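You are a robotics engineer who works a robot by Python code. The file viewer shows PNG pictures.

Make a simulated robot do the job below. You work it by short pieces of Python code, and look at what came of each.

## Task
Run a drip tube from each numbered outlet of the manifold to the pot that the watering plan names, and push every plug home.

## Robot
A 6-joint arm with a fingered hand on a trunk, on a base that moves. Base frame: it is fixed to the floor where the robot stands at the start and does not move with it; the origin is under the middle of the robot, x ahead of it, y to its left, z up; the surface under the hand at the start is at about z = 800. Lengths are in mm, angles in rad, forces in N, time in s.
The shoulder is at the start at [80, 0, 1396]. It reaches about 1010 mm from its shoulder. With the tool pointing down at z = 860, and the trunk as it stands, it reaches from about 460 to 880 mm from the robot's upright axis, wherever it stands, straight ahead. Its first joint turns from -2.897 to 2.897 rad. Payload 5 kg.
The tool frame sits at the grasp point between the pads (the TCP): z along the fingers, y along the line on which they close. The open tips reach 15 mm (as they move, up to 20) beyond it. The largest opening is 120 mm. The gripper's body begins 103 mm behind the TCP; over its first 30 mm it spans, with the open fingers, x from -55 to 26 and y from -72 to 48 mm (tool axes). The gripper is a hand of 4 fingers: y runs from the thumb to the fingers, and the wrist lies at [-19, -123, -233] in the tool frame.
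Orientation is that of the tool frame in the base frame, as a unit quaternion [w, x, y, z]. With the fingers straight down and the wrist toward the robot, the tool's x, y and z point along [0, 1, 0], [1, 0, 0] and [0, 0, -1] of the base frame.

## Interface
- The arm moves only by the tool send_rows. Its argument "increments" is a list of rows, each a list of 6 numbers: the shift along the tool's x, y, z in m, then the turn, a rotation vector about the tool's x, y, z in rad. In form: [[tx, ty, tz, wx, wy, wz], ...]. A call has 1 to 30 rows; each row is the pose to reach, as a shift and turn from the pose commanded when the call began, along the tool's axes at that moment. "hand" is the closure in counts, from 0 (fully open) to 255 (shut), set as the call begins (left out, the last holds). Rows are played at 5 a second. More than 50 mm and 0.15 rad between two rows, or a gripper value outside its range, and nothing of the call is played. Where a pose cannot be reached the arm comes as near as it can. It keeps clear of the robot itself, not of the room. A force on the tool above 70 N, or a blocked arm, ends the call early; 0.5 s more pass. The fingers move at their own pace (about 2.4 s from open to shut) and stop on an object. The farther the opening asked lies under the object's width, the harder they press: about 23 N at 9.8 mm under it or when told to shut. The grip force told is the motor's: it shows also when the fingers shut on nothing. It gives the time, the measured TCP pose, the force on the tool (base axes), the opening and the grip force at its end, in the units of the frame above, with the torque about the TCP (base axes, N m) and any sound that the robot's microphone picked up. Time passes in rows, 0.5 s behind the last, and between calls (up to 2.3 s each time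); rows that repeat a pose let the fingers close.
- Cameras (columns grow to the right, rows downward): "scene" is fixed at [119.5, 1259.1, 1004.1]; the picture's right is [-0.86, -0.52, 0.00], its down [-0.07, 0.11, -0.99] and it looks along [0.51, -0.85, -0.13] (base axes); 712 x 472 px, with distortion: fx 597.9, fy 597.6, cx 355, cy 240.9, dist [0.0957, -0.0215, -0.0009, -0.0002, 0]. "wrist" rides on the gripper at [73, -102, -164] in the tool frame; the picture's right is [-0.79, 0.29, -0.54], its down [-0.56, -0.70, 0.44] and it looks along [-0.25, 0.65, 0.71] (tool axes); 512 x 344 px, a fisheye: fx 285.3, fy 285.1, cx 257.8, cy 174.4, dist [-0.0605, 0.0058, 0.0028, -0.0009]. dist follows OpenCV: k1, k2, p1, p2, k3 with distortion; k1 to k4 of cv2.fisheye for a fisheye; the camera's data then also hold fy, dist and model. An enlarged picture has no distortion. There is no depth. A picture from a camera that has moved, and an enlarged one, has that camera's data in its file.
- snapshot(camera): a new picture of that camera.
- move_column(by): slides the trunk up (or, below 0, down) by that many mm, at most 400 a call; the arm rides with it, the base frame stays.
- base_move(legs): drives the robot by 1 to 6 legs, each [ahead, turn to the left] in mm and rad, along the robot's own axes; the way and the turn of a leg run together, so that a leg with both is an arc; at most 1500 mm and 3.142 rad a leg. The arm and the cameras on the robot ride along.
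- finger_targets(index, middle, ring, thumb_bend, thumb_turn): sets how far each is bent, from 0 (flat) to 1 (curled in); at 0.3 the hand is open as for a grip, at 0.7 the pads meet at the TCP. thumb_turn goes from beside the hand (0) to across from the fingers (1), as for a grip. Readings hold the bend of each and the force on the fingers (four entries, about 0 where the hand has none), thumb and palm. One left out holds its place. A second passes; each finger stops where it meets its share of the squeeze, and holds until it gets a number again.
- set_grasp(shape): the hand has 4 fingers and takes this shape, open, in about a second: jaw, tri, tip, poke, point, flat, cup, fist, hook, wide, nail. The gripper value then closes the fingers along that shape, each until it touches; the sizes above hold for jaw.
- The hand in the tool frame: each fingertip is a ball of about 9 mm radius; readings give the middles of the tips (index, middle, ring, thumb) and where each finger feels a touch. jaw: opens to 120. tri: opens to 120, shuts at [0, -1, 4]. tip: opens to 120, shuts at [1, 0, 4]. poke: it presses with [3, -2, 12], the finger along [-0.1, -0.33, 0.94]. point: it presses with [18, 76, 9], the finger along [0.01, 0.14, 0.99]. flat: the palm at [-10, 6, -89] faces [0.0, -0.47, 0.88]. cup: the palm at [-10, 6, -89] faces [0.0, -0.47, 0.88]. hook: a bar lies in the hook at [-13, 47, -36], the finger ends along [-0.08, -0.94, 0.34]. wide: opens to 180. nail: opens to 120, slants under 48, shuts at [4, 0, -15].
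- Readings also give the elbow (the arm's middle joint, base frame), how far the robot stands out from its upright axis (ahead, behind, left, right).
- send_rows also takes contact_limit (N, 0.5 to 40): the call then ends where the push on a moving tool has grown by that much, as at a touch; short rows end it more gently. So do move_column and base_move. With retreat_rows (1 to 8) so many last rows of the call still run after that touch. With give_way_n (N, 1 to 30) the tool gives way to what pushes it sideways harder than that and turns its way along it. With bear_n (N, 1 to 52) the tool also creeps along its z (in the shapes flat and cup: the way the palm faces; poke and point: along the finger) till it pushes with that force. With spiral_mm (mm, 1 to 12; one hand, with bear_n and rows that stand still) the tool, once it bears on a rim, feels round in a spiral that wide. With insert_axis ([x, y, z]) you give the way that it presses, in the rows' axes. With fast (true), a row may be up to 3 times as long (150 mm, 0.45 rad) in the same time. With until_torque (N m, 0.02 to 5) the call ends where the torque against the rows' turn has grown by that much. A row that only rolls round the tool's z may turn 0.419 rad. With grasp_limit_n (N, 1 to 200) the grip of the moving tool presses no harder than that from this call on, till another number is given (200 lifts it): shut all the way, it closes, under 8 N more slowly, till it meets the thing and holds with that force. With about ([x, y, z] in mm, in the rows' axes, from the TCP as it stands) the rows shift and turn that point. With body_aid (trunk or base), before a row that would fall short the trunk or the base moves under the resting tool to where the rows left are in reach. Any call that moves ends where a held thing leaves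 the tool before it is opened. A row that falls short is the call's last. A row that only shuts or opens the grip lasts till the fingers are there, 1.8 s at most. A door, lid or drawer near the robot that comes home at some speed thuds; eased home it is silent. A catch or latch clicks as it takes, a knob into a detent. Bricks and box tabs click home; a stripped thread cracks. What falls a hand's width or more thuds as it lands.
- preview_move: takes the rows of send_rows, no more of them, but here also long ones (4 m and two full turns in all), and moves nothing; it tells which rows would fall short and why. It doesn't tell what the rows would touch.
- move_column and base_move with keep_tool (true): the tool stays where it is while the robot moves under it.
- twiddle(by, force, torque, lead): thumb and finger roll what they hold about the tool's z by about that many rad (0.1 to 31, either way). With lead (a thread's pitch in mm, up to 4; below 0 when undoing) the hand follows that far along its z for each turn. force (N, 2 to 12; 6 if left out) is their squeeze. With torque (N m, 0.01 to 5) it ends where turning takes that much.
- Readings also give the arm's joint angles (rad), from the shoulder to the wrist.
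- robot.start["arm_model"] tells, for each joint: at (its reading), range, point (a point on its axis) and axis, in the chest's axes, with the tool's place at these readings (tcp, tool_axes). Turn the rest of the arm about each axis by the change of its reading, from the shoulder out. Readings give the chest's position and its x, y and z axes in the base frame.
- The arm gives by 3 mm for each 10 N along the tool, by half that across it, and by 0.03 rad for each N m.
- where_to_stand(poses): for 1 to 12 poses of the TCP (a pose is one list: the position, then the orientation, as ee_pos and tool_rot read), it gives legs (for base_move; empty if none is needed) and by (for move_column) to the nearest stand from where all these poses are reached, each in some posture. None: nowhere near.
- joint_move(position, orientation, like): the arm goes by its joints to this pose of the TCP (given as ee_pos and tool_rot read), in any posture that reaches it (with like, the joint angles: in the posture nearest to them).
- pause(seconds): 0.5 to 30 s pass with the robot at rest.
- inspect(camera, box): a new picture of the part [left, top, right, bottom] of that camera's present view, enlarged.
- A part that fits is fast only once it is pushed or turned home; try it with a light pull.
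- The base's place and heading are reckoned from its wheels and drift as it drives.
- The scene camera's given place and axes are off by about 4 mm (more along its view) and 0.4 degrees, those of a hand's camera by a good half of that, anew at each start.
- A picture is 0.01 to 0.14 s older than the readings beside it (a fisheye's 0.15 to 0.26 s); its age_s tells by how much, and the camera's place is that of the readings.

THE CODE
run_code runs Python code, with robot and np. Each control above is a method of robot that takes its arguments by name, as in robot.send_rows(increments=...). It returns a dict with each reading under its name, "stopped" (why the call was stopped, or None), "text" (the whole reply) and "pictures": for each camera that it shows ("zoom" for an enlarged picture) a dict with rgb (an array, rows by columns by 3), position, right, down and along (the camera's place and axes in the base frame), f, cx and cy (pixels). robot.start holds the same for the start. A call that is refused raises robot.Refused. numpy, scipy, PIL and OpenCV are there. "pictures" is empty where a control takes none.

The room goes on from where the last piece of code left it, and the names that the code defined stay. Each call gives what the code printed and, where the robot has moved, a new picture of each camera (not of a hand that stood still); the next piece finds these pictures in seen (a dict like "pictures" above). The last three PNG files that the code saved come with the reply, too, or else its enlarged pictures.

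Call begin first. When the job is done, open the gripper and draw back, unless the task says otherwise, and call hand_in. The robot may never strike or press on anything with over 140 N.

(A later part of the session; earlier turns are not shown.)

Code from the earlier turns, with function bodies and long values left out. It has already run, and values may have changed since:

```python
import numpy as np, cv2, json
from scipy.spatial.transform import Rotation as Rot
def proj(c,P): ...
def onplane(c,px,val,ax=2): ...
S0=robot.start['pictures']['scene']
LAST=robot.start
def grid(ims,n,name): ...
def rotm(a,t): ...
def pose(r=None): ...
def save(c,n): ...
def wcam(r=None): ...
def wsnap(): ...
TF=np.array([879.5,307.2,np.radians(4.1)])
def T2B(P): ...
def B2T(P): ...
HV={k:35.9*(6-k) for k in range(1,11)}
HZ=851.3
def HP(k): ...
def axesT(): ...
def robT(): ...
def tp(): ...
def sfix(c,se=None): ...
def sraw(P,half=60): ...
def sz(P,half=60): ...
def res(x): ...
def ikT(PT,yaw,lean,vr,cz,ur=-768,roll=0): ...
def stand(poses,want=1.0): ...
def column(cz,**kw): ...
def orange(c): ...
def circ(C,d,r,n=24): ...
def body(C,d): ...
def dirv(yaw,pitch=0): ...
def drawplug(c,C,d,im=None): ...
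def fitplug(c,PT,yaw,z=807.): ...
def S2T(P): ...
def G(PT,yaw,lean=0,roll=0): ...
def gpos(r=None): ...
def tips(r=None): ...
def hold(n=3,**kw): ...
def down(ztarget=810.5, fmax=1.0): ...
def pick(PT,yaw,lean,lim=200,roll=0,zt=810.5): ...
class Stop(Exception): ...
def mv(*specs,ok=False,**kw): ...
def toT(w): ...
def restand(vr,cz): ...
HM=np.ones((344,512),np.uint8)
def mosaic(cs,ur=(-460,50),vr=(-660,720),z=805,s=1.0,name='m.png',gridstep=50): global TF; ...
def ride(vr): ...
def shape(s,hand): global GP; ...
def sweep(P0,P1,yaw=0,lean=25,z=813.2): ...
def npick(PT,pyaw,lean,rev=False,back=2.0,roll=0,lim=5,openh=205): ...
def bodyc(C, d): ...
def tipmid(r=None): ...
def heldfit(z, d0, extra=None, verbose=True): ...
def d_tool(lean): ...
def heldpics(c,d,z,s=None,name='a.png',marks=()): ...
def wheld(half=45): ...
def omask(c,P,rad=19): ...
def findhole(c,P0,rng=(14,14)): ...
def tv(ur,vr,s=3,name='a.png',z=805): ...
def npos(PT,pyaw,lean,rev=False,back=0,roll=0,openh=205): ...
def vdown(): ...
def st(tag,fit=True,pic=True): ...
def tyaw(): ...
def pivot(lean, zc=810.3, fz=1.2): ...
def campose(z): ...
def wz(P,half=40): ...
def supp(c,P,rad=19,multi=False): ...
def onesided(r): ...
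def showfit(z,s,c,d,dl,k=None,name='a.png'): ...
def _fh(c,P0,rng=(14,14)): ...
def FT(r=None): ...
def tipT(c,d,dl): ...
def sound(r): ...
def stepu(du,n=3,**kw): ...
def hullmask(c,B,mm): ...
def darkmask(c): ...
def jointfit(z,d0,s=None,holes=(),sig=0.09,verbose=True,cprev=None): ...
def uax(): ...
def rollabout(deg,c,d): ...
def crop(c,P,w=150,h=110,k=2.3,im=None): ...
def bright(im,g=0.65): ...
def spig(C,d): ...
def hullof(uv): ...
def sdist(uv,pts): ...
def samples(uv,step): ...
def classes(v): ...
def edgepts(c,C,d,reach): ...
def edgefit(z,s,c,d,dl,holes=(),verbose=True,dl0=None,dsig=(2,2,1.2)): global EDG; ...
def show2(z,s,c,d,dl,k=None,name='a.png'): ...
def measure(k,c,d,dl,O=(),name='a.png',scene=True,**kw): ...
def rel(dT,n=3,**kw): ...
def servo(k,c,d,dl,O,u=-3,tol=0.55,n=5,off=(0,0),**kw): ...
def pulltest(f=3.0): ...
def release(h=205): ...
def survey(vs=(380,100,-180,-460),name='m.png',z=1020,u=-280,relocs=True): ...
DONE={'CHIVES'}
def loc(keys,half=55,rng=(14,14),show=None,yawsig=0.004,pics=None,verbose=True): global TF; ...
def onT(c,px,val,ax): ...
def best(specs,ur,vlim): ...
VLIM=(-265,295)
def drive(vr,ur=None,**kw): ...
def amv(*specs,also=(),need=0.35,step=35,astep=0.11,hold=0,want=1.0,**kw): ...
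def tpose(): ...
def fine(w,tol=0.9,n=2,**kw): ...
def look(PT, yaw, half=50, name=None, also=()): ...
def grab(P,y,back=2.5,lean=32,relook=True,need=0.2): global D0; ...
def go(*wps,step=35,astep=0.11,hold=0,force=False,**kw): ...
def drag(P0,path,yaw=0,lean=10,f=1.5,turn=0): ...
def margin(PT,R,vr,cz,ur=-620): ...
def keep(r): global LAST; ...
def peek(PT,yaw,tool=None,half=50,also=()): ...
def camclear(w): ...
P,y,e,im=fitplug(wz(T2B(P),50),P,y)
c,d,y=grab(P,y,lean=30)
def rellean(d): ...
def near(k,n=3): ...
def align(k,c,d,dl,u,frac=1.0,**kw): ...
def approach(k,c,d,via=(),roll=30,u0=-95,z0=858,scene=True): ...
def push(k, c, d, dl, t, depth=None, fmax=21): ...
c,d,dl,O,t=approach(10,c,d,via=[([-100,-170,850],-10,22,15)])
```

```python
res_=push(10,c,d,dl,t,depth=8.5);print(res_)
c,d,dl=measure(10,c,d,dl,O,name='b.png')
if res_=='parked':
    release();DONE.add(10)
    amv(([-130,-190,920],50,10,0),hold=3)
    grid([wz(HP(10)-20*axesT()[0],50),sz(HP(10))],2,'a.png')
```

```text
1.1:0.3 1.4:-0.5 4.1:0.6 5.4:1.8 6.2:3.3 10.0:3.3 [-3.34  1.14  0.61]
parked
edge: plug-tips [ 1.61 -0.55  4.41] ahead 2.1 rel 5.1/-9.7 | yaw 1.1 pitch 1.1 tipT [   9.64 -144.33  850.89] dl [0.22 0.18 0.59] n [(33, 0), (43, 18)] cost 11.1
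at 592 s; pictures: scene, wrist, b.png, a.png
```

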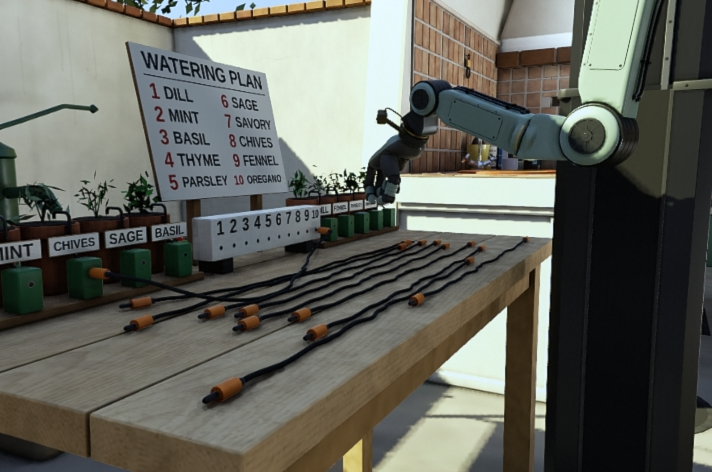

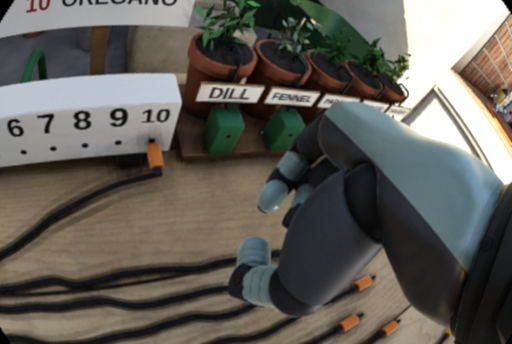

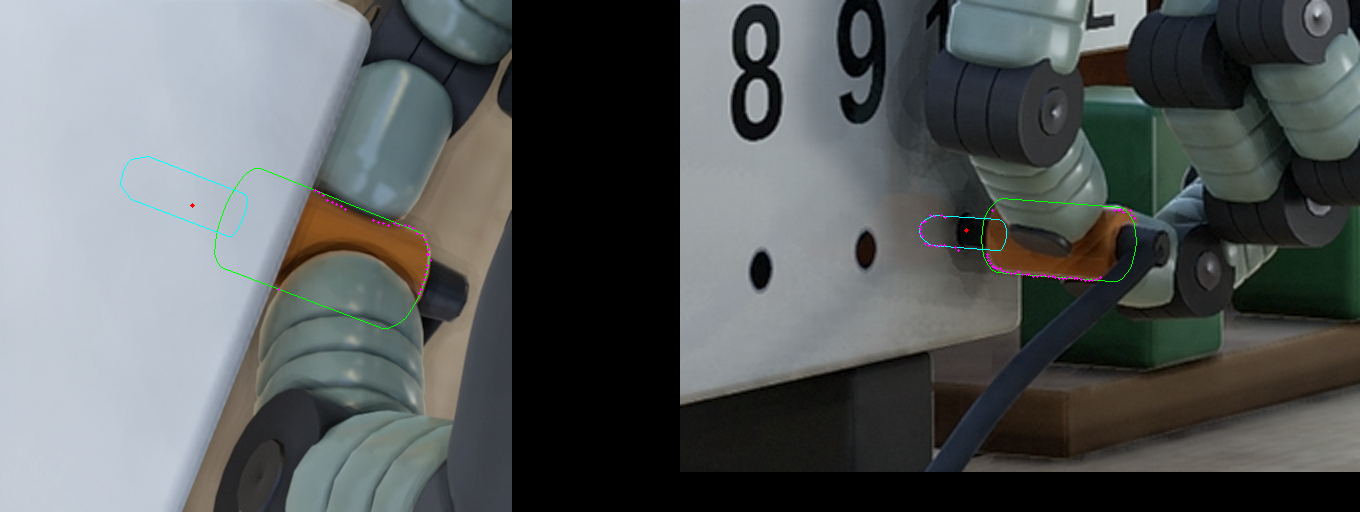

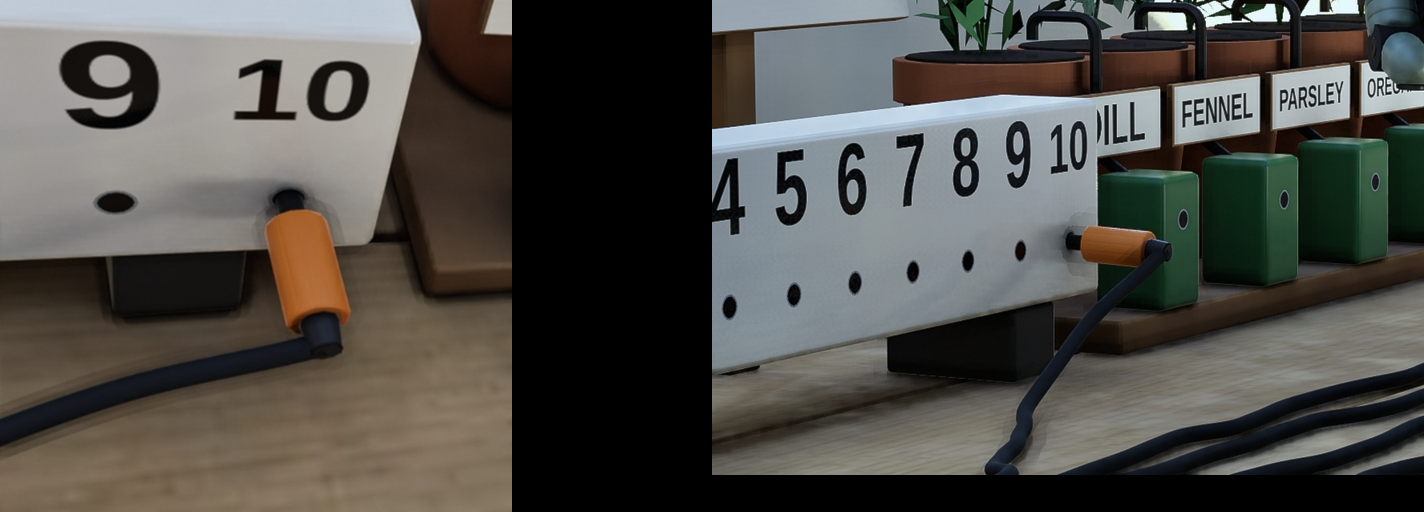

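```python
def survey(vs=(-420,-170,100,380),name='m.png',z=1020,u=-270,relocs=True):
    cs=[]
    if abs(gpos()[1]-vs[-1])<abs(gpos()[1]-vs[0]): vs=vs[::-1]
    if gpos()[2]<900: rel([0,0,910-gpos()[2]],0)
    for i,v in enumerate(vs):
        vr=np.clip(v-60,*VLIM)
        if i and abs(vr-robT()[1])>40: ride(vr)
        yaw=75 if v>-300 else 45
        amv(([u,v,z],yaw,0),hold=2)
        if relocs:
            ks=[k for k in HV if k not in DONE and -60<HV[k]-v<230]
            ks=sorted(ks,key=lambda k:(not isinstance(k,str),abs(HV[k]-v-60)))[:2]
            if ks: loc(ks,half=32,rng=(15,15))
        cs.append((wsnap(),TF.copy()))
    mosaic(cs,name=name);return cs
cs=survey((-330,-130,120,380));print(robT(),LAST['chest position'])
```

```text
stand [-623.07 -222.98   -0.94] 1489.3
loc ['DILL', 'FENNEL'] shift [ 0.56 -3.66] yaw 4.81 maxres 0.5
loc [7, 8, 9, 6, 7, 8] shift [-2.25  3.28] yaw 4.74 maxres 0.2
loc ['BASIL', 1, 2] shift [-1.27  2.97] yaw 4.82 maxres 0.3
loc ['SAGE', 'MINT'] shift [2.66 2.91] yaw 4.74 maxres 0.2
[-616.9   290.73   -0.78] [233.0, 561.6, 1488.3]
at 607 s; pictures: scene, wrist, m.png
```

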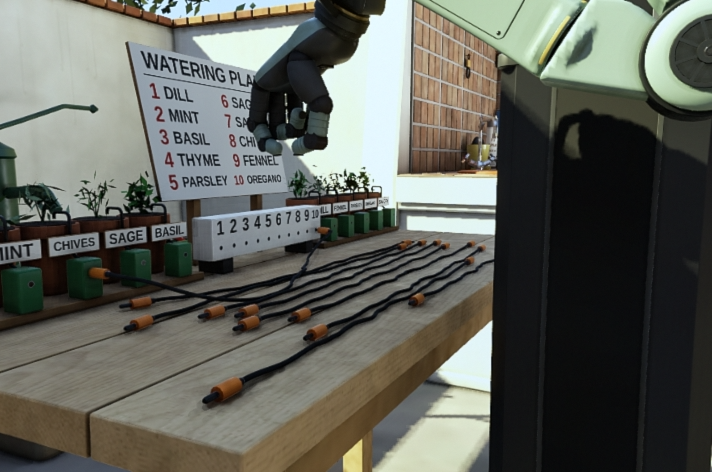

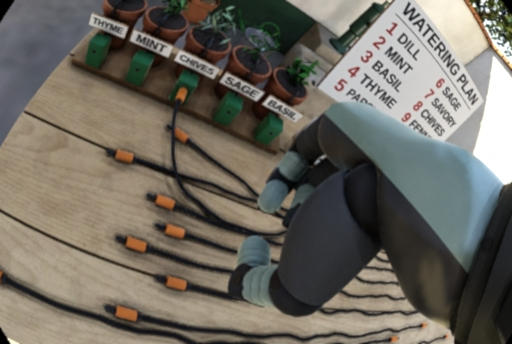

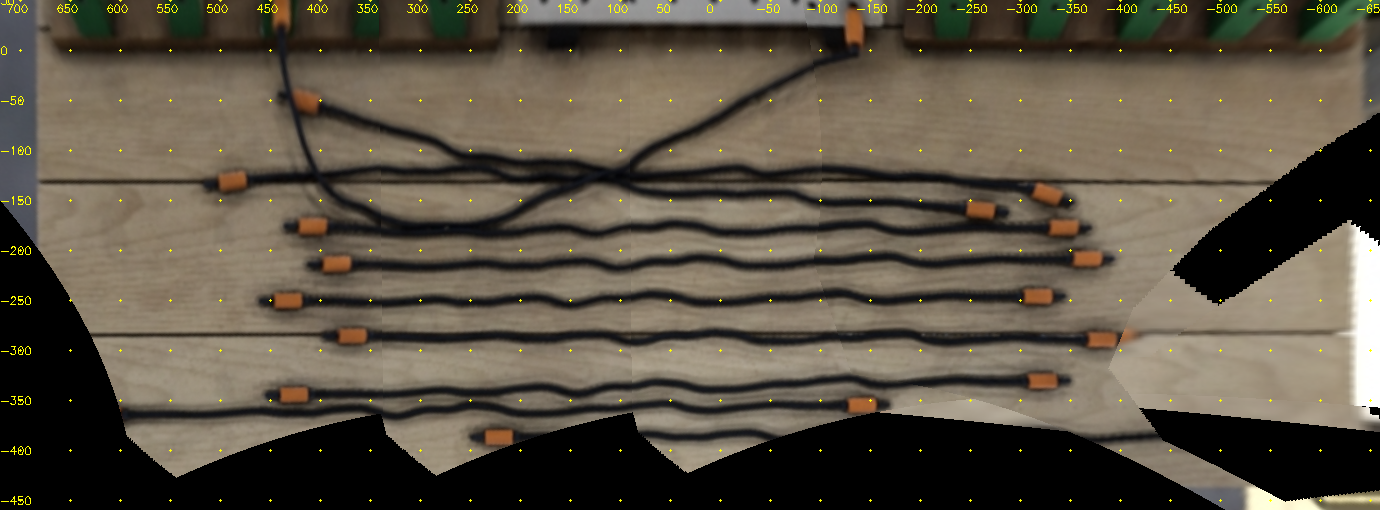

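```python
def relocate(v,half=34):
    ks=[k for k in HV if k not in DONE]
    c=wcam();vis=[]
    for k in ks:
        uv=proj(c,HP(k))[0];ray=HP(k)-c['position']
        if ray@c['along']>0 and 20<uv[0]<490 and 20<uv[1]<325 and HM[int(uv[1])-12:int(uv[1])+12,int(uv[0])-12:int(uv[0])+12].all() and ray@axesT()[0]>0.15*np.linalg.norm(ray): vis.append((np.linalg.norm(ray)*(1 if isinstance(k,str) else 1.15),k))
    vis=[k for _,k in sorted(vis,key=lambda t:t[0])][:2]
    return loc(vis,half=half,rng=(15,15)) if vis else print('no socket in view')
def travel(u,v,yaw=60,lean=10,z=960):
    # hand high, then ride to v, correcting the drift on the way
    if gpos()[2]<900: rel([0,0,910-gpos()[2]],0)
    vr=np.clip(v-40,*VLIM)
    if abs(vr-robT()[1])>120:
        amv(([-220,robT()[1]+70,990],65,5))
        while abs(vr-robT()[1])>20:
            dv=vr-robT()[1];n=int(np.ceil(abs(dv)/400));ride(robT()[1]+dv/n);hold(1);relocate(gpos()[1])
            if n==1: break
    amv(([u,v,z],yaw,lean),hold=2)
def peek(PT,yaw,tool=None,half=50,also=(),name=None):
    tool=tool or ((60,10) if PT[1]>-330 else (25,15))
    off=np.array([-25,-25]) if tool[0]>40 else np.array([-40,-5])
    travel(min(PT[0]+off[0],-110),PT[1]+off[1],*tool,z=905);hold(1);relocate(PT[1],45)
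    z=wz(T2B([PT[0],PT[1],807]),half);P,y,e,im=fitplug(z,PT,yaw)
    if name: grid([im,tv((min(P[0]-110,-200),max(P[0]+110,-100)),(P[1]-130,P[1]+130),s=2.3,name=None)],2,name)
    return P,y
P,y=peek([-144,-327],-110,name='b.png')
drag(tuple(P[:2]),[(P[0]+5,P[1]-40),(P[0]+25,P[1]-118)],yaw=y+90,lean=15,f=2)
P,y=peek([P[0]+25,P[1]-118],-90,name='a.png')
```

```text
loc ['BASIL', 'SAGE'] shift [-2.77 -2.91] yaw 4.8 maxres 0.3
loc ['DILL', 'FENNEL'] shift [ 4.13 -4.09] yaw 4.83 maxres 0.2
loc ['DILL', 'FENNEL'] shift [-3.22 -1.28] yaw 4.82 maxres 0.1
plug [-143.94 -327.15  807.  ] yaw -109.0 rms 0.18
on [-143.95 -327.64  823.07] [-0.09, 0.22, 1.52]
end [-117.39 -444.58  822.27] [1.0, 0.9, 2.7] None
Traceback (most recent call last):
  File "code75", line 29, in <module>
    P,y=peek([P[0]+25,P[1]-118],-90,name='a.png')
        ~~~~^^^^^^^^^^^^^^^^^^^^^^^^^^^^^^^^^^^^^
  File "code75", line 23, in peek
    travel(min(PT[0]+off[0],-110),PT[1]+off[1],*tool,z=905);hold(1);relocate(PT[1],45)
    ~~~~~~^^^^^^^^^^^^^^^^^^^^^^^^^^^^^^^^^^^^^^^^^^^^^^^^^
  File "code75", line 19, in travel
    amv(([u,v,z],yaw,lean),hold=2)
    ~~~^^^^^^^^^^^^^^^^^^^^^^^^^^^
  File "code61", line 26, in amv
    if nb<2: raise Stop('out of reach')
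             ^^^^^^^^^^^^^^^^^^^^^^^^^^
Stop: out of reach
at 638 s; pictures: scene, wrist, b.png
```

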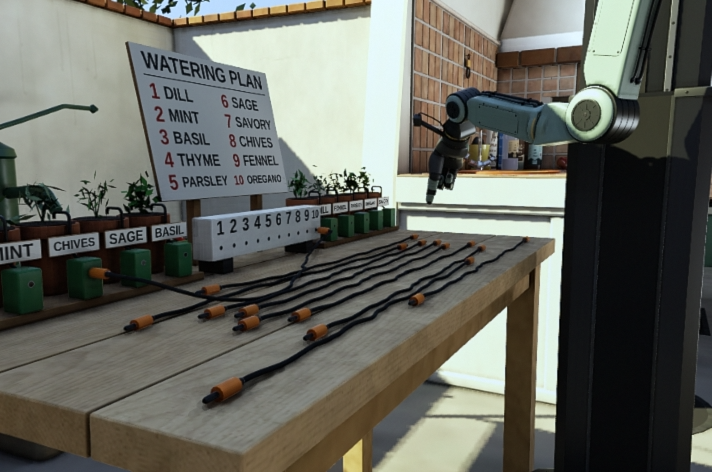

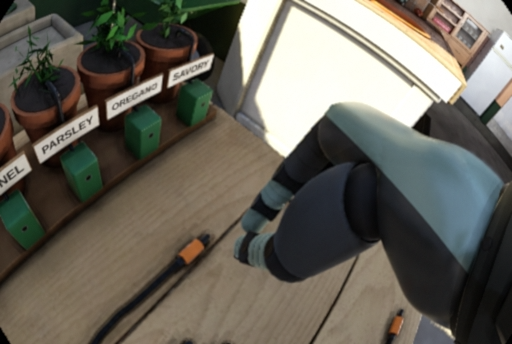

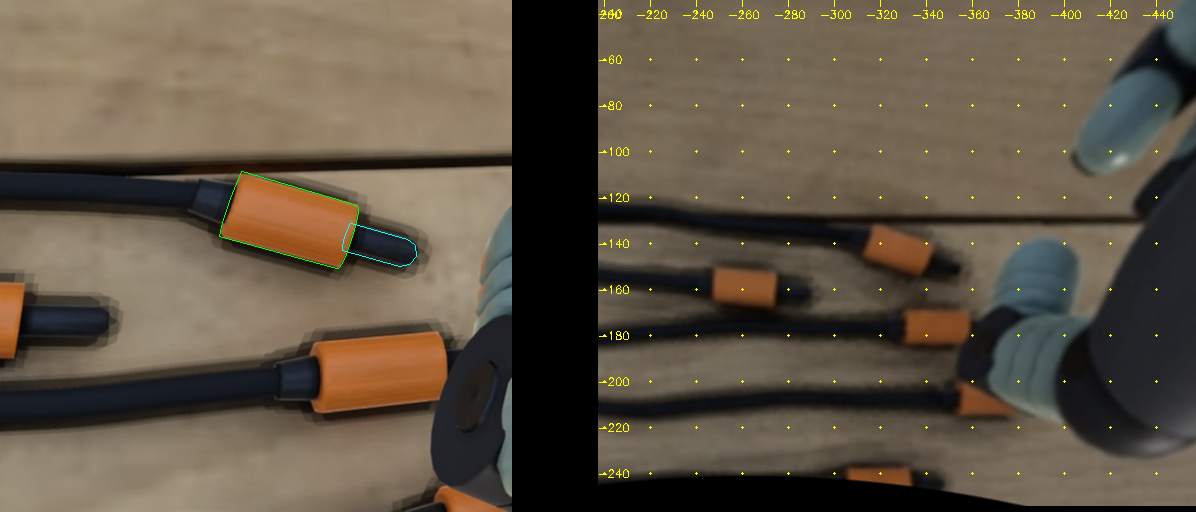

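```python
def peek(PT,yaw,tool=None,half=50,also=(),name=None):
    tool=tool or ((60,10) if PT[1]>-300 else (15,15))
    off=np.array([-25,-25]) if tool[0]>40 else np.array([-45,20])
    travel(min(PT[0]+off[0],-110),PT[1]+off[1],*tool,z=905);hold(1);relocate(PT[1],45)
    z=wz(T2B([PT[0],PT[1],807]),half);P,y,e,im=fitplug(z,PT,yaw)
    if name: grid([im,tv((min(P[0]-110,-200),max(P[0]+110,-100)),(P[1]-130,P[1]+130),s=2.3,name=None)],2,name)
    return P,y
P,y,e,im=fitplug(wz(T2B([-118,-446,807]),50),[-118,-446],-80)
col=P[:2]-21*dirv(np.radians(y))[:2];print(col)
sweep((col[0]+24,col[1]+13),(col[0]-32,col[1]+13),yaw=0,lean=20,z=813)
P,y=peek([P[0]-35,P[1]],-50,name='a.png')
```

```text
plug [-118.22 -446.01  807.  ] yaw -91.4 rms 0.14
[-117.7  -425.02]
sweep from [ -93.32 -413.85  813.29] [0.38, 0.03, 0.02]
to [-150.21 -412.47  812.49] [0.2, -0.4, 0.3]
loc ['PARSLEY', 'OREGANO'] shift [ 1.68 -0.11] yaw 4.83 maxres 0.3
plug [-173.16 -442.1   807.  ] yaw -105.3 rms 0.20
at 650 s; pictures: scene, wrist, a.png
```

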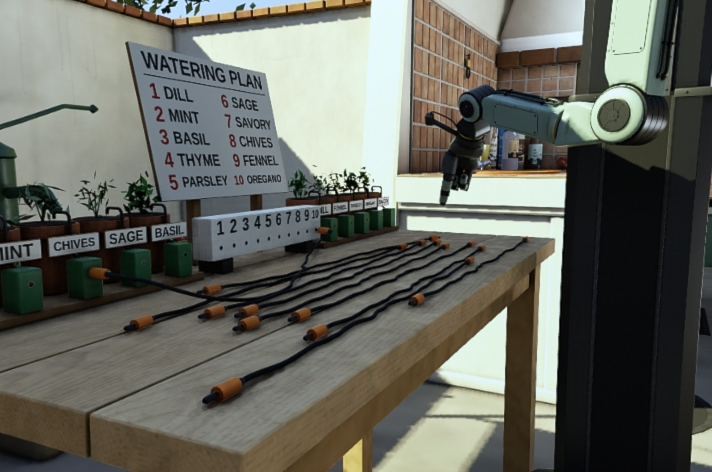

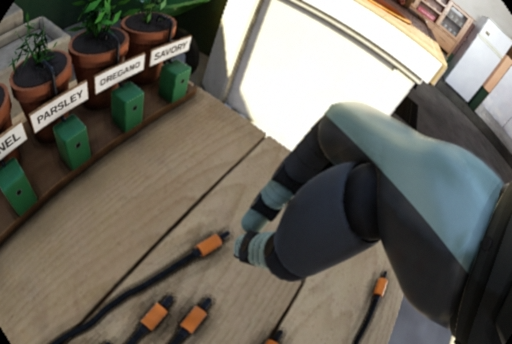

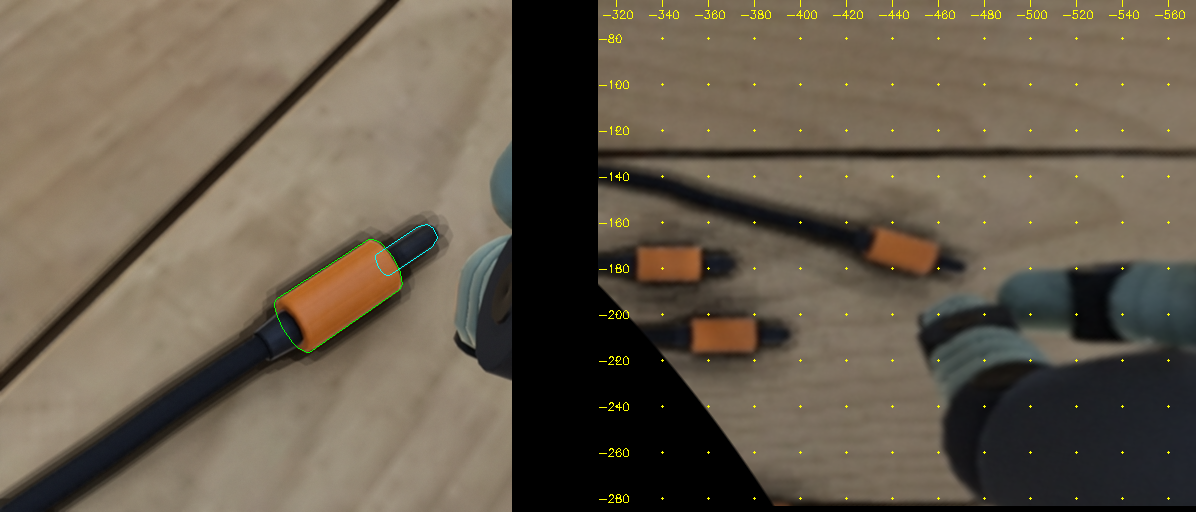

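```python
sweep((-201,-467),(-160,-467),yaw=0,lean=15,z=813)
P,y=peek([-150,-440],-50,name='a.png')
```

```text
sweep from [-201.16 -465.51  813.07] [-0.21, 0.29, -0.41]
to [-159.49 -465.21  814.37] [0.7, -0.1, 0.5]
loc ['PARSLEY', 'OREGANO'] shift [ 0.14 -0.1 ] yaw 4.83 maxres 0.2
plug [-146.29 -445.75  807.  ] yaw -90.5 rms 0.20
at 661 s; pictures: scene, wrist, a.png
```

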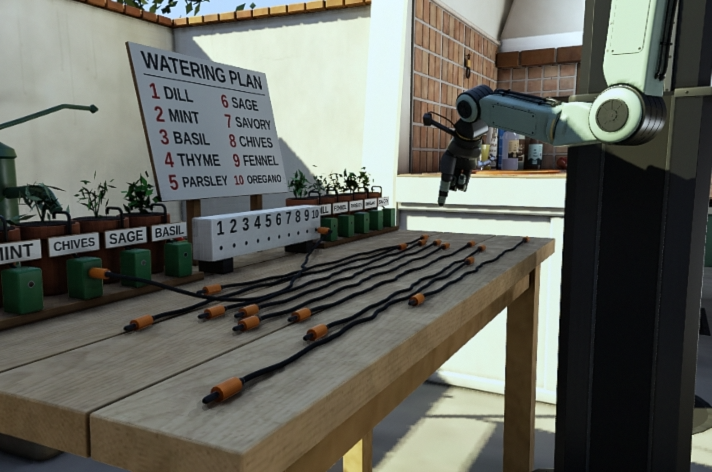

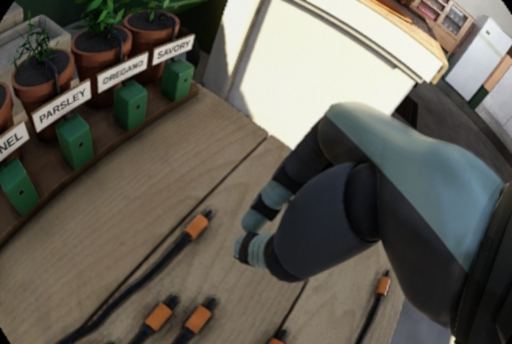

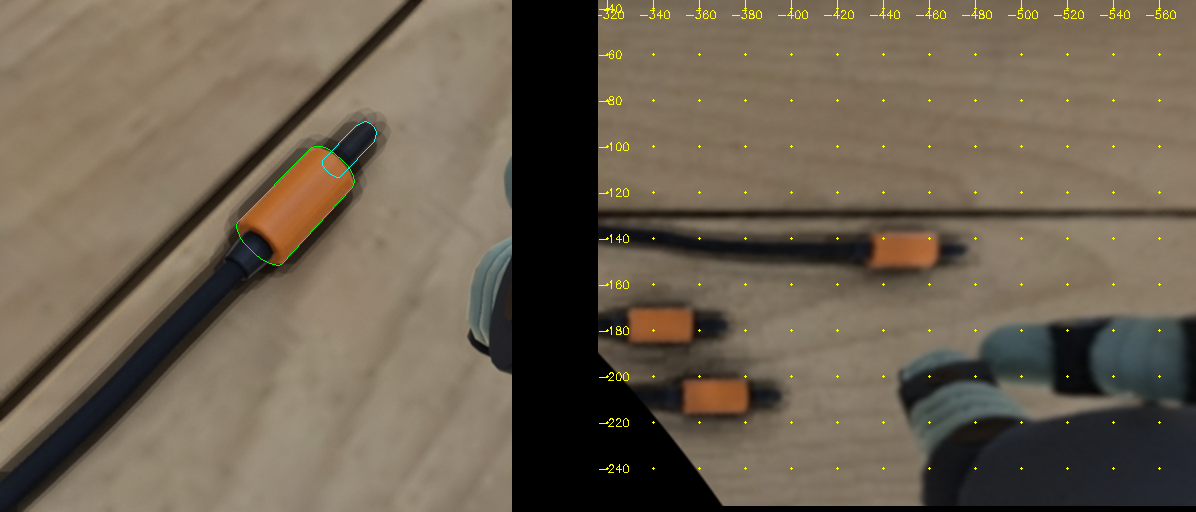

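```python
print(B2T(onplane(sfix(S0),[[209,289]],807)))
P,y=peek([-87,295],80,name='a.png')
```

```text
[[-73.26 297.75 807.  ]]
loc ['BASIL', 'BASIL', 'SAGE'] shift [0.49 4.81] yaw 4.85 maxres 0.4
loc ['SAGE', 'BASIL'] shift [-1.48  4.45] yaw 4.91 maxres 0.3
loc ['SAGE', 'BASIL'] shift [ 0.14 -2.06] yaw 4.93 maxres 0.1
plug [-82.73 302.2  807.  ] yaw 82.8 rms 0.20
at 671 s; pictures: scene, wrist, a.png
```

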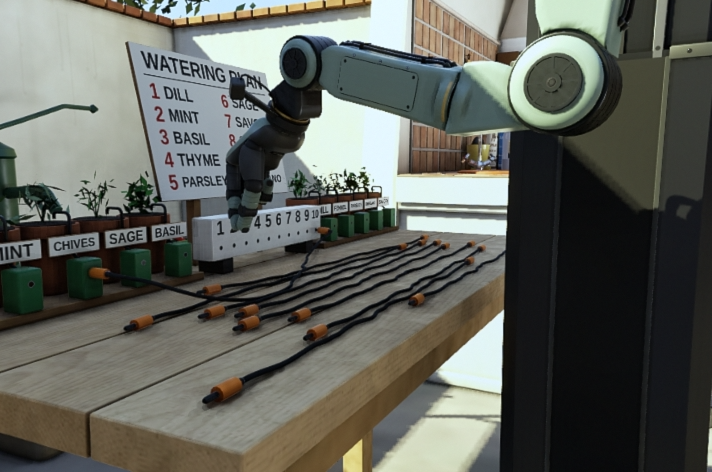

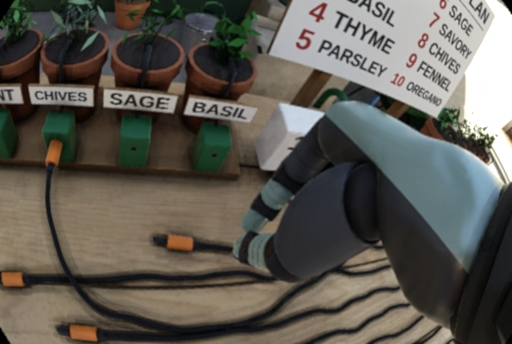

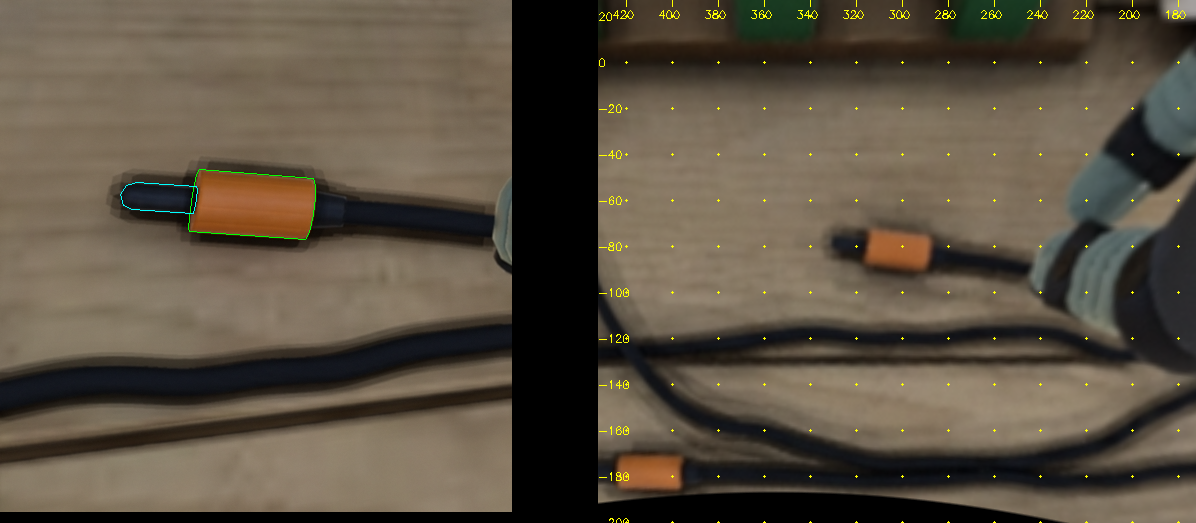

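```python
def keep(r):
    global LAST
    LAST=r
    s=sound(r)
    if s and not any('snap' in x for x in s): print('SOUND',s)
    if 'out of reach' in r['text']: raise Stop([l for l in r['text'].split('\n') if 'out of reach' in l][0])
    return r
c,d,y=grab(P,y,lean=32,back=2.5)
c,d,dl,O,t=approach(1,c,d,via=[([-125,290,870],70,25,5),([-165,235,875],30,18,20),([-140,185,865],0,15,30)])
```

```text
plug [-81.11 303.19 807.  ] yaw 82.7 rms 0.13
bear [810.45 810.53] [-0.38, 0.19, 1.98] [1.1, 0.0, 0.0, 0.1, 0.1, 0.1]
shut 8.1 5.3 [809.32 811.44] [-0.8, 0.25, 2.56]
pivot [813.15 813.03] [0.01, -0.44, 0.96]
edge: plug-tips [ 1.8  -0.47  3.64] ahead 2.7 rel 15.0/-2.4 | yaw 85.4 pitch 17.4 tipT [-79.79 331.26 843.4 ] dl [0. 0. 0.] n [(68, 50)] cost 8.8
held 5.3 23.1
loc [1, 2] shift [0.44 1.18] yaw 4.93 maxres 0.0
edge: plug-tips [ 1.92 -1.07  3.33] ahead 2.4 rel 6.3/-6.8 | yaw 1.6 pitch 11.0 tipT [-66.32 182.29 862.62] dl [ 0.09 -0.08 -0.41] n [(72, 47), (49, 6)] cost 14.4
edge: plug-tips [ 1.54 -0.4   4.26] ahead 2.1 rel 6.8/-6.7 | yaw 0.1 pitch -0.6 tipT [-11.77 177.53 851.89] dl [ 0.78  0.46 -0.81] n [(72, 48), (54, 16)] cost 16.4
edge: plug-tips [ 1.52 -0.34  4.36] ahead 2.1 rel 7.0/-6.6 | yaw 0.0 pitch -0.8 tipT [-11.86 177.48 851.76] dl [ 0.84  0.5  -0.87] n [(72, 48), (53, 21)] cost 17.6
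edge: plug-tips [ 1.77 -0.62  3.99] ahead 2.3 rel 6.2/-6.7 | yaw -0.3 pitch -0.0 tipT [ -2.86 179.07 852.45] dl [ 0.42  0.32 -0.21] n [(72, 17), (54, 0)] cost 11.6
edge: plug-tips [ 1.62 -1.05  3.07] ahead 2.1 rel 6.9/-6.0 | yaw -0.6 pitch -1.1 tipT [ -2.56 179.24 849.91] dl [-0.04  0.01  0.06] n [(72, 18), (53, 0)] cost 9.4
edge: plug-tips [ 1.55 -1.03  3.31] ahead 2.0 rel 6.8/-5.5 | yaw -1.1 pitch -1.3 tipT [ -2.62 179.24 849.89] dl [ 0.16  0.07 -0.29] n [(70, 18), (54, 0)] cost 10.2
edge: plug-tips [ 1.44 -0.88  3.51] ahead 1.9 rel 6.8/-5.6 | yaw -1.1 pitch -1.1 tipT [ -2.96 180.95 851.8 ] dl [ 0.69  0.31 -0.97] n [(71, 22), (53, 1)] cost 12.6
at 707 s; pictures: scene, wrist, g.png, b.png, a.png
```

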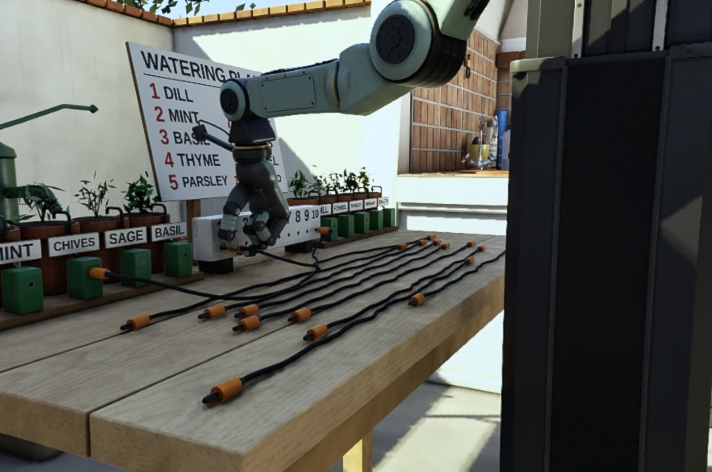

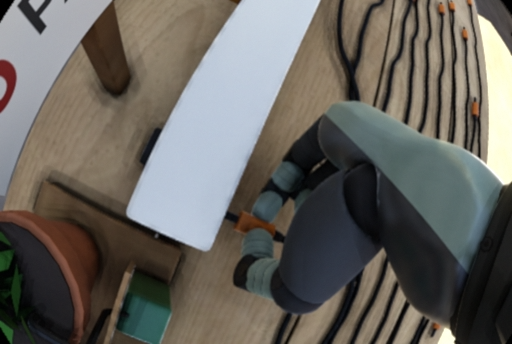

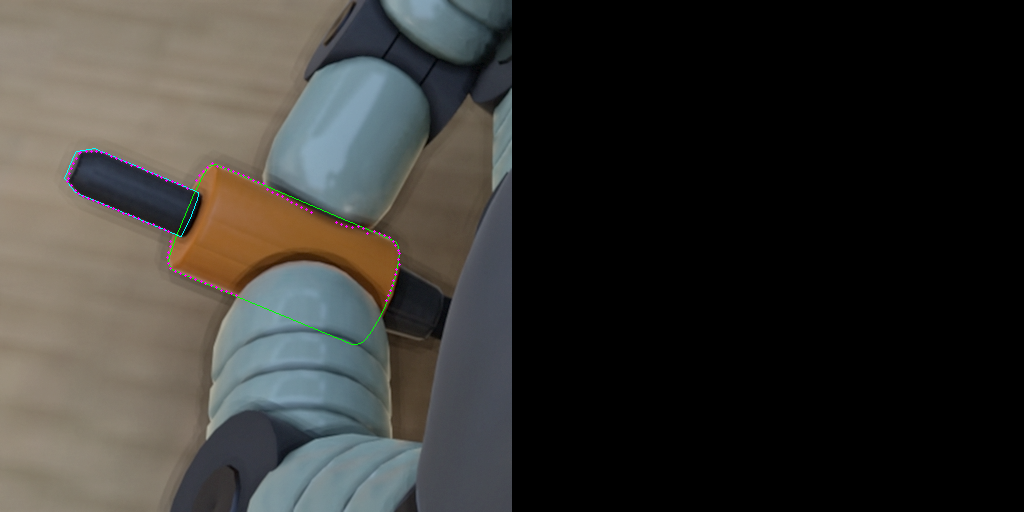

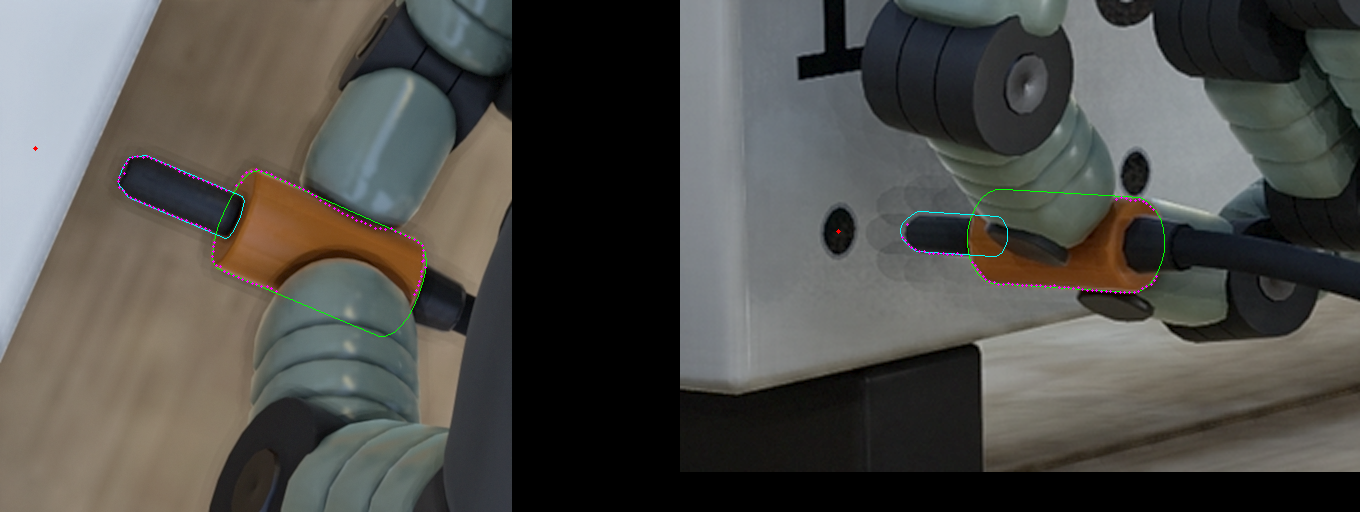

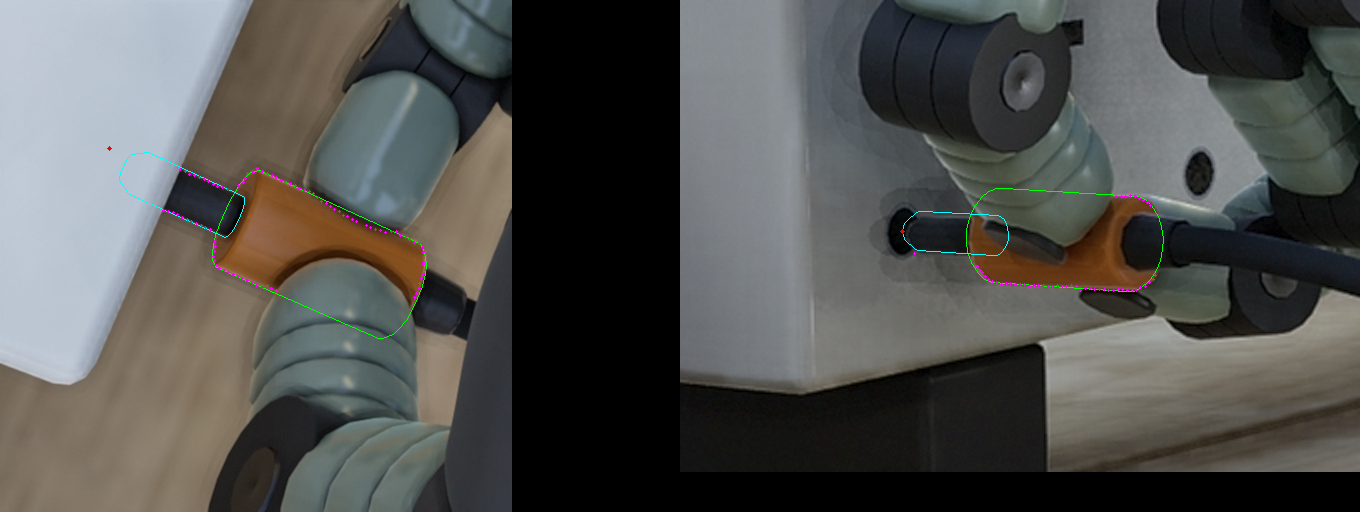

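```python
def leanin(deg,c):
    p,R=pose();Q=rotm(axesT()[1],-np.radians(deg));g=p+R@tipmid()
    return go((g+Q@(p-g),Q@R),astep=0.035,hold=2)
def insert(k,c,d,dl,O,t,lean=8,scene=True,tries=5):
    offs=[(0,0),(0,0),(0,1.3),(0,-1.3),(1.3,0),(-1.3,0),(0,0)]
    for i in range(tries):
        if np.hypot(t[1]-HV[k]-offs[i][0],t[2]-HZ-offs[i][1])>0.95 or i:
            c,d,dl,t=servo(k,c,d,dl,O,tol=0.9,n=4,off=offs[i],scene=scene,verbose=False)
        print('try',i,'err',t-[0,HV[k],HZ])
        res=push(k,c,d,dl,t,depth=6.5)
        if res!='blocked': break
        rel([-6,0,0],2)
    if res=='parked':
        p0,R0=tpose();g0=p0+R0@tipmid()
        if lean: leanin(lean,c);print('leaned',FT())
        f=FT()
        if np.hypot(f[1],f[2])>2: rel([0,0.25*f[1],0.25*f[2]],2);print('eased',FT())
        res=push(k,c,d,dl,np.array([8.,0,0]))
    return res,c,d,dl
res_,c,d,dl=insert(1,c,d,dl,O,t);print(res_)
s1=sz(HP(1),80);save(bright(s1['rgb']),'b.png')
```

```text
try 0 err [-2.16 -1.07 -0.45]
-0.6:0.0 1.4:-0.1 3.2:-0.5 6.7:1.3 [-1.32  0.06 -0.36]
leaned [-0.45 -0.33 -2.66]
eased [-1.95 -1.13 -1.92]
7.8:4.1 9.5:3.3 12.5:4.1 13.1:4.9 14.6:7.6 15.1:8.8 16.7:11.1 18.6:9.8 [-9.84 -1.86 -0.95] ['heard: snap']
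snap
at 721 s; pictures: scene, wrist, a.png, b.png
```

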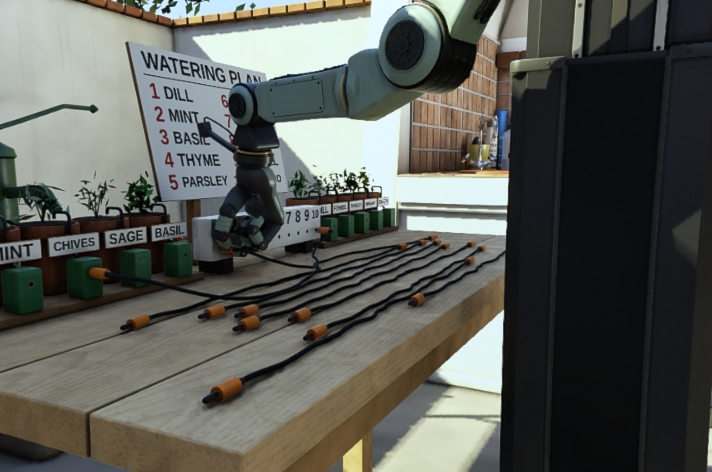

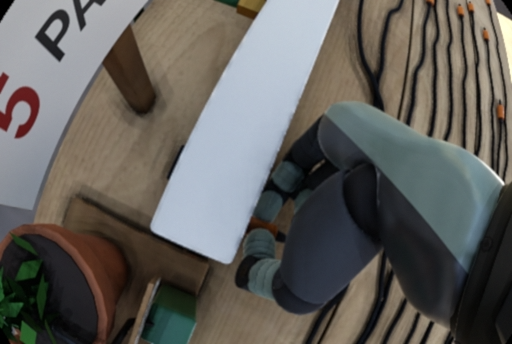

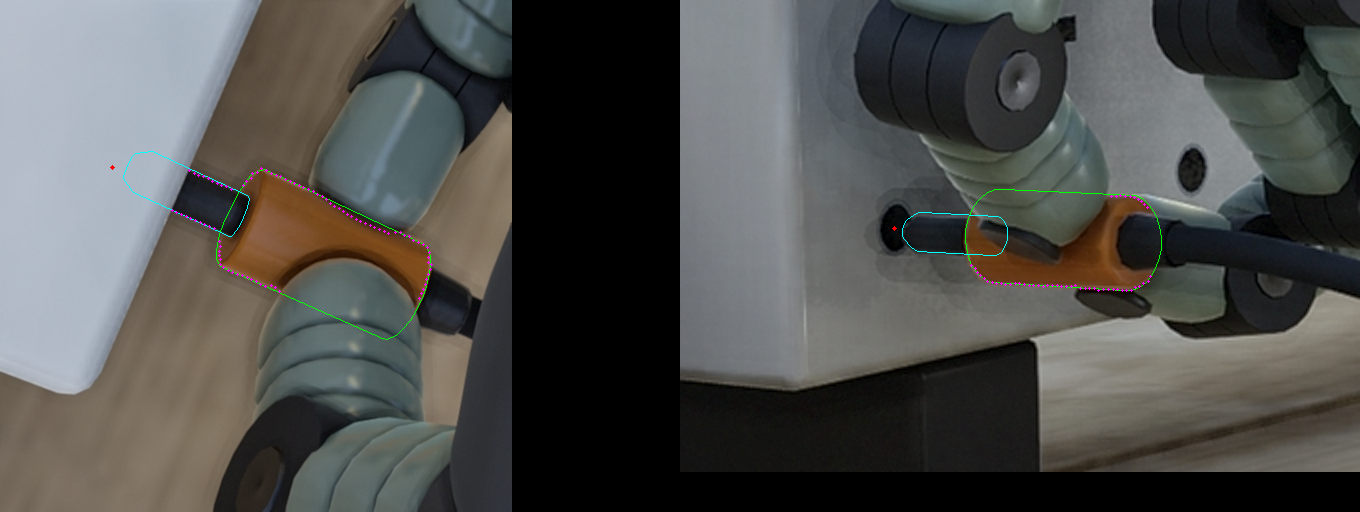

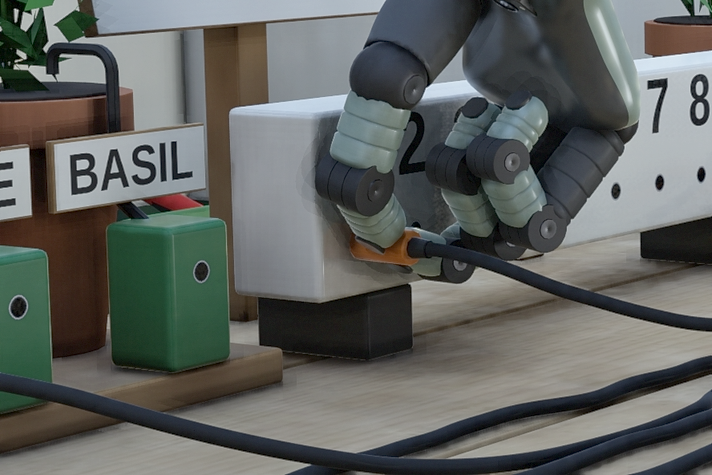

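```python
def seated(k,name='b.png',scene=True):
    eu,ev=axesT();C=HP(k)-13*eu;ims=[drawplug(wz(C,38),C,eu)]
    if scene: s=sz(C);ims.append(bright(drawplug(s,C,eu)))
    grid(ims,2,name)
def finish(k,scene=True):
    ok=pulltest();release();DONE.add(k)
    amv(([-120,HV[k]-45,915],45 if HV[k]>-350 else 10,12,0),hold=3);relocate(HV[k],42);seated(k,scene=scene);return ok
print(finish(1))
P,y=peek([-146,-446],-90,name='a.png')
```

```text
pull [ 4.55 -0.21 -0.59] []
loc ['BASIL', 2, 3] shift [-0.97 -0.7 ] yaw 4.95 maxres 0.1
True
loc ['BASIL', 'SAGE'] shift [ 0.93 -0.28] yaw 4.99 maxres 0.2
loc ['DILL', 7, 8, 9] shift [ 0.28 -1.65] yaw 5.25 maxres 0.5
loc ['PARSLEY', 'OREGANO'] shift [-1.61 -2.22] yaw 5.23 maxres 0.2
plug [-167.01 -450.53  807.  ] yaw -96.9 rms 0.23
at 743 s; pictures: scene, wrist, b.png, a.png
```

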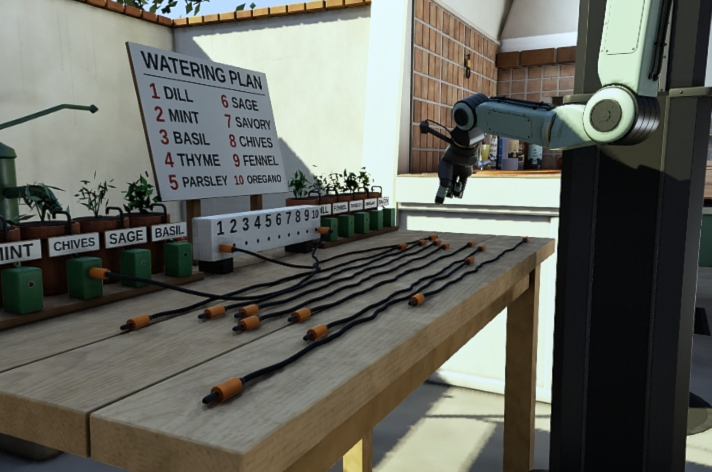

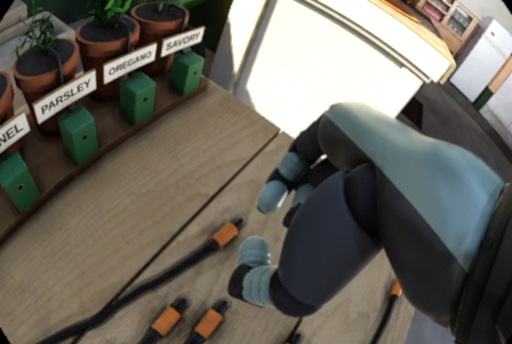

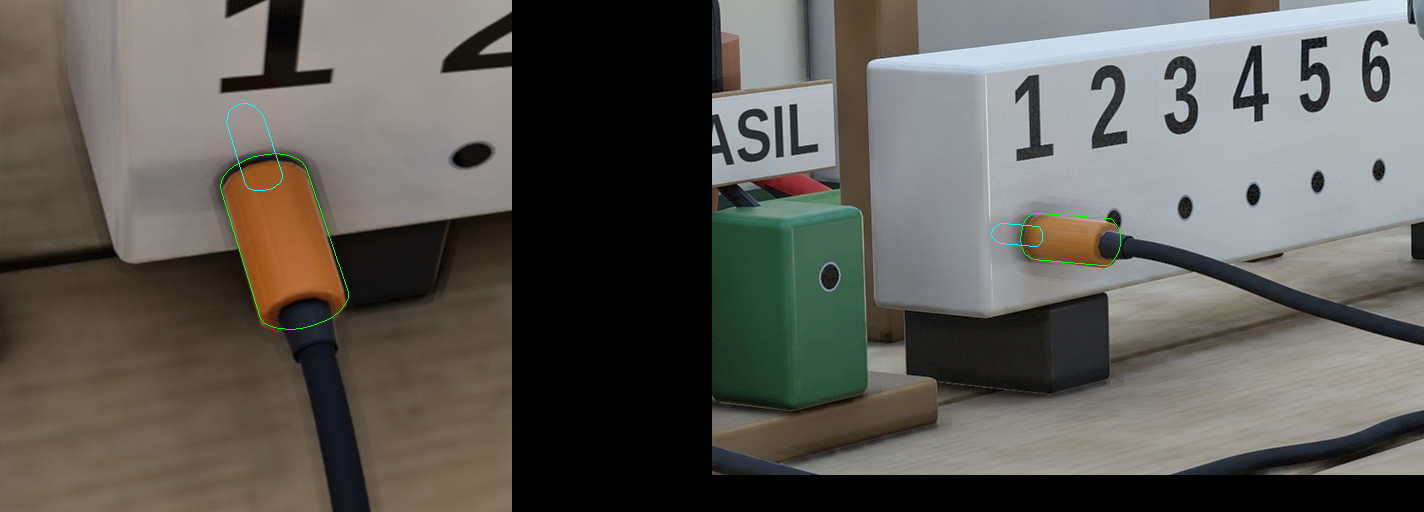

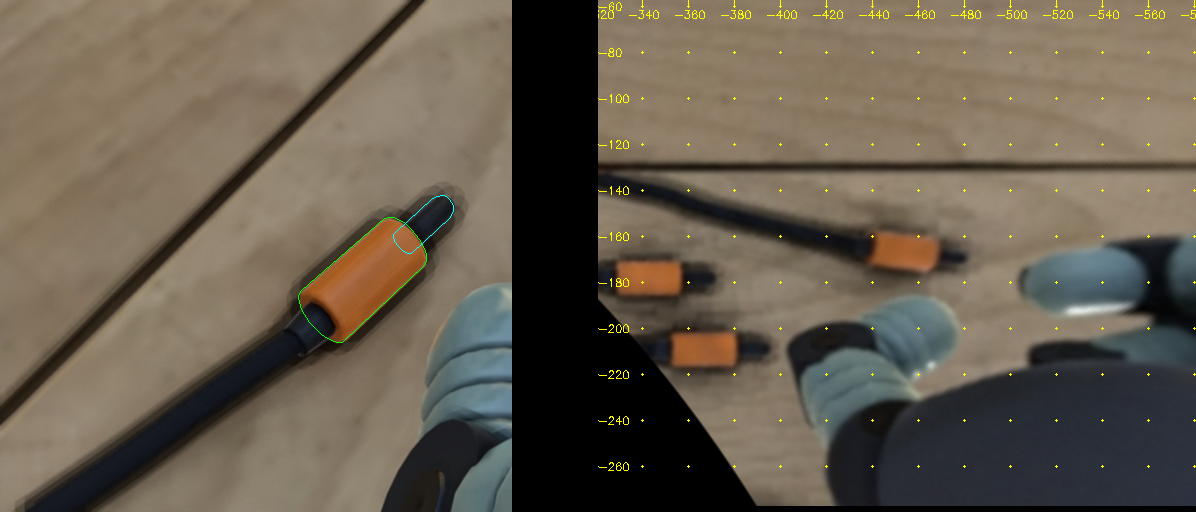

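```python
shape('tip',250)
sweep((-195,-476),(-152,-476),yaw=0,lean=15,z=813)
P,y=peek([-150,-450],-55,name='a.png')
```

```text
sweep from [-195.27 -473.53  812.48] [-0.24, 0.05, -0.03]
to [-153.28 -474.37  813.47] [0.1, 0.0, 0.3]
loc ['PARSLEY', 'OREGANO'] shift [-0.63 -0.15] yaw 5.22 maxres 0.1
plug [-143.28 -454.32  807.  ] yaw -91.6 rms 0.25
at 760 s; pictures: scene, wrist, a.png
```

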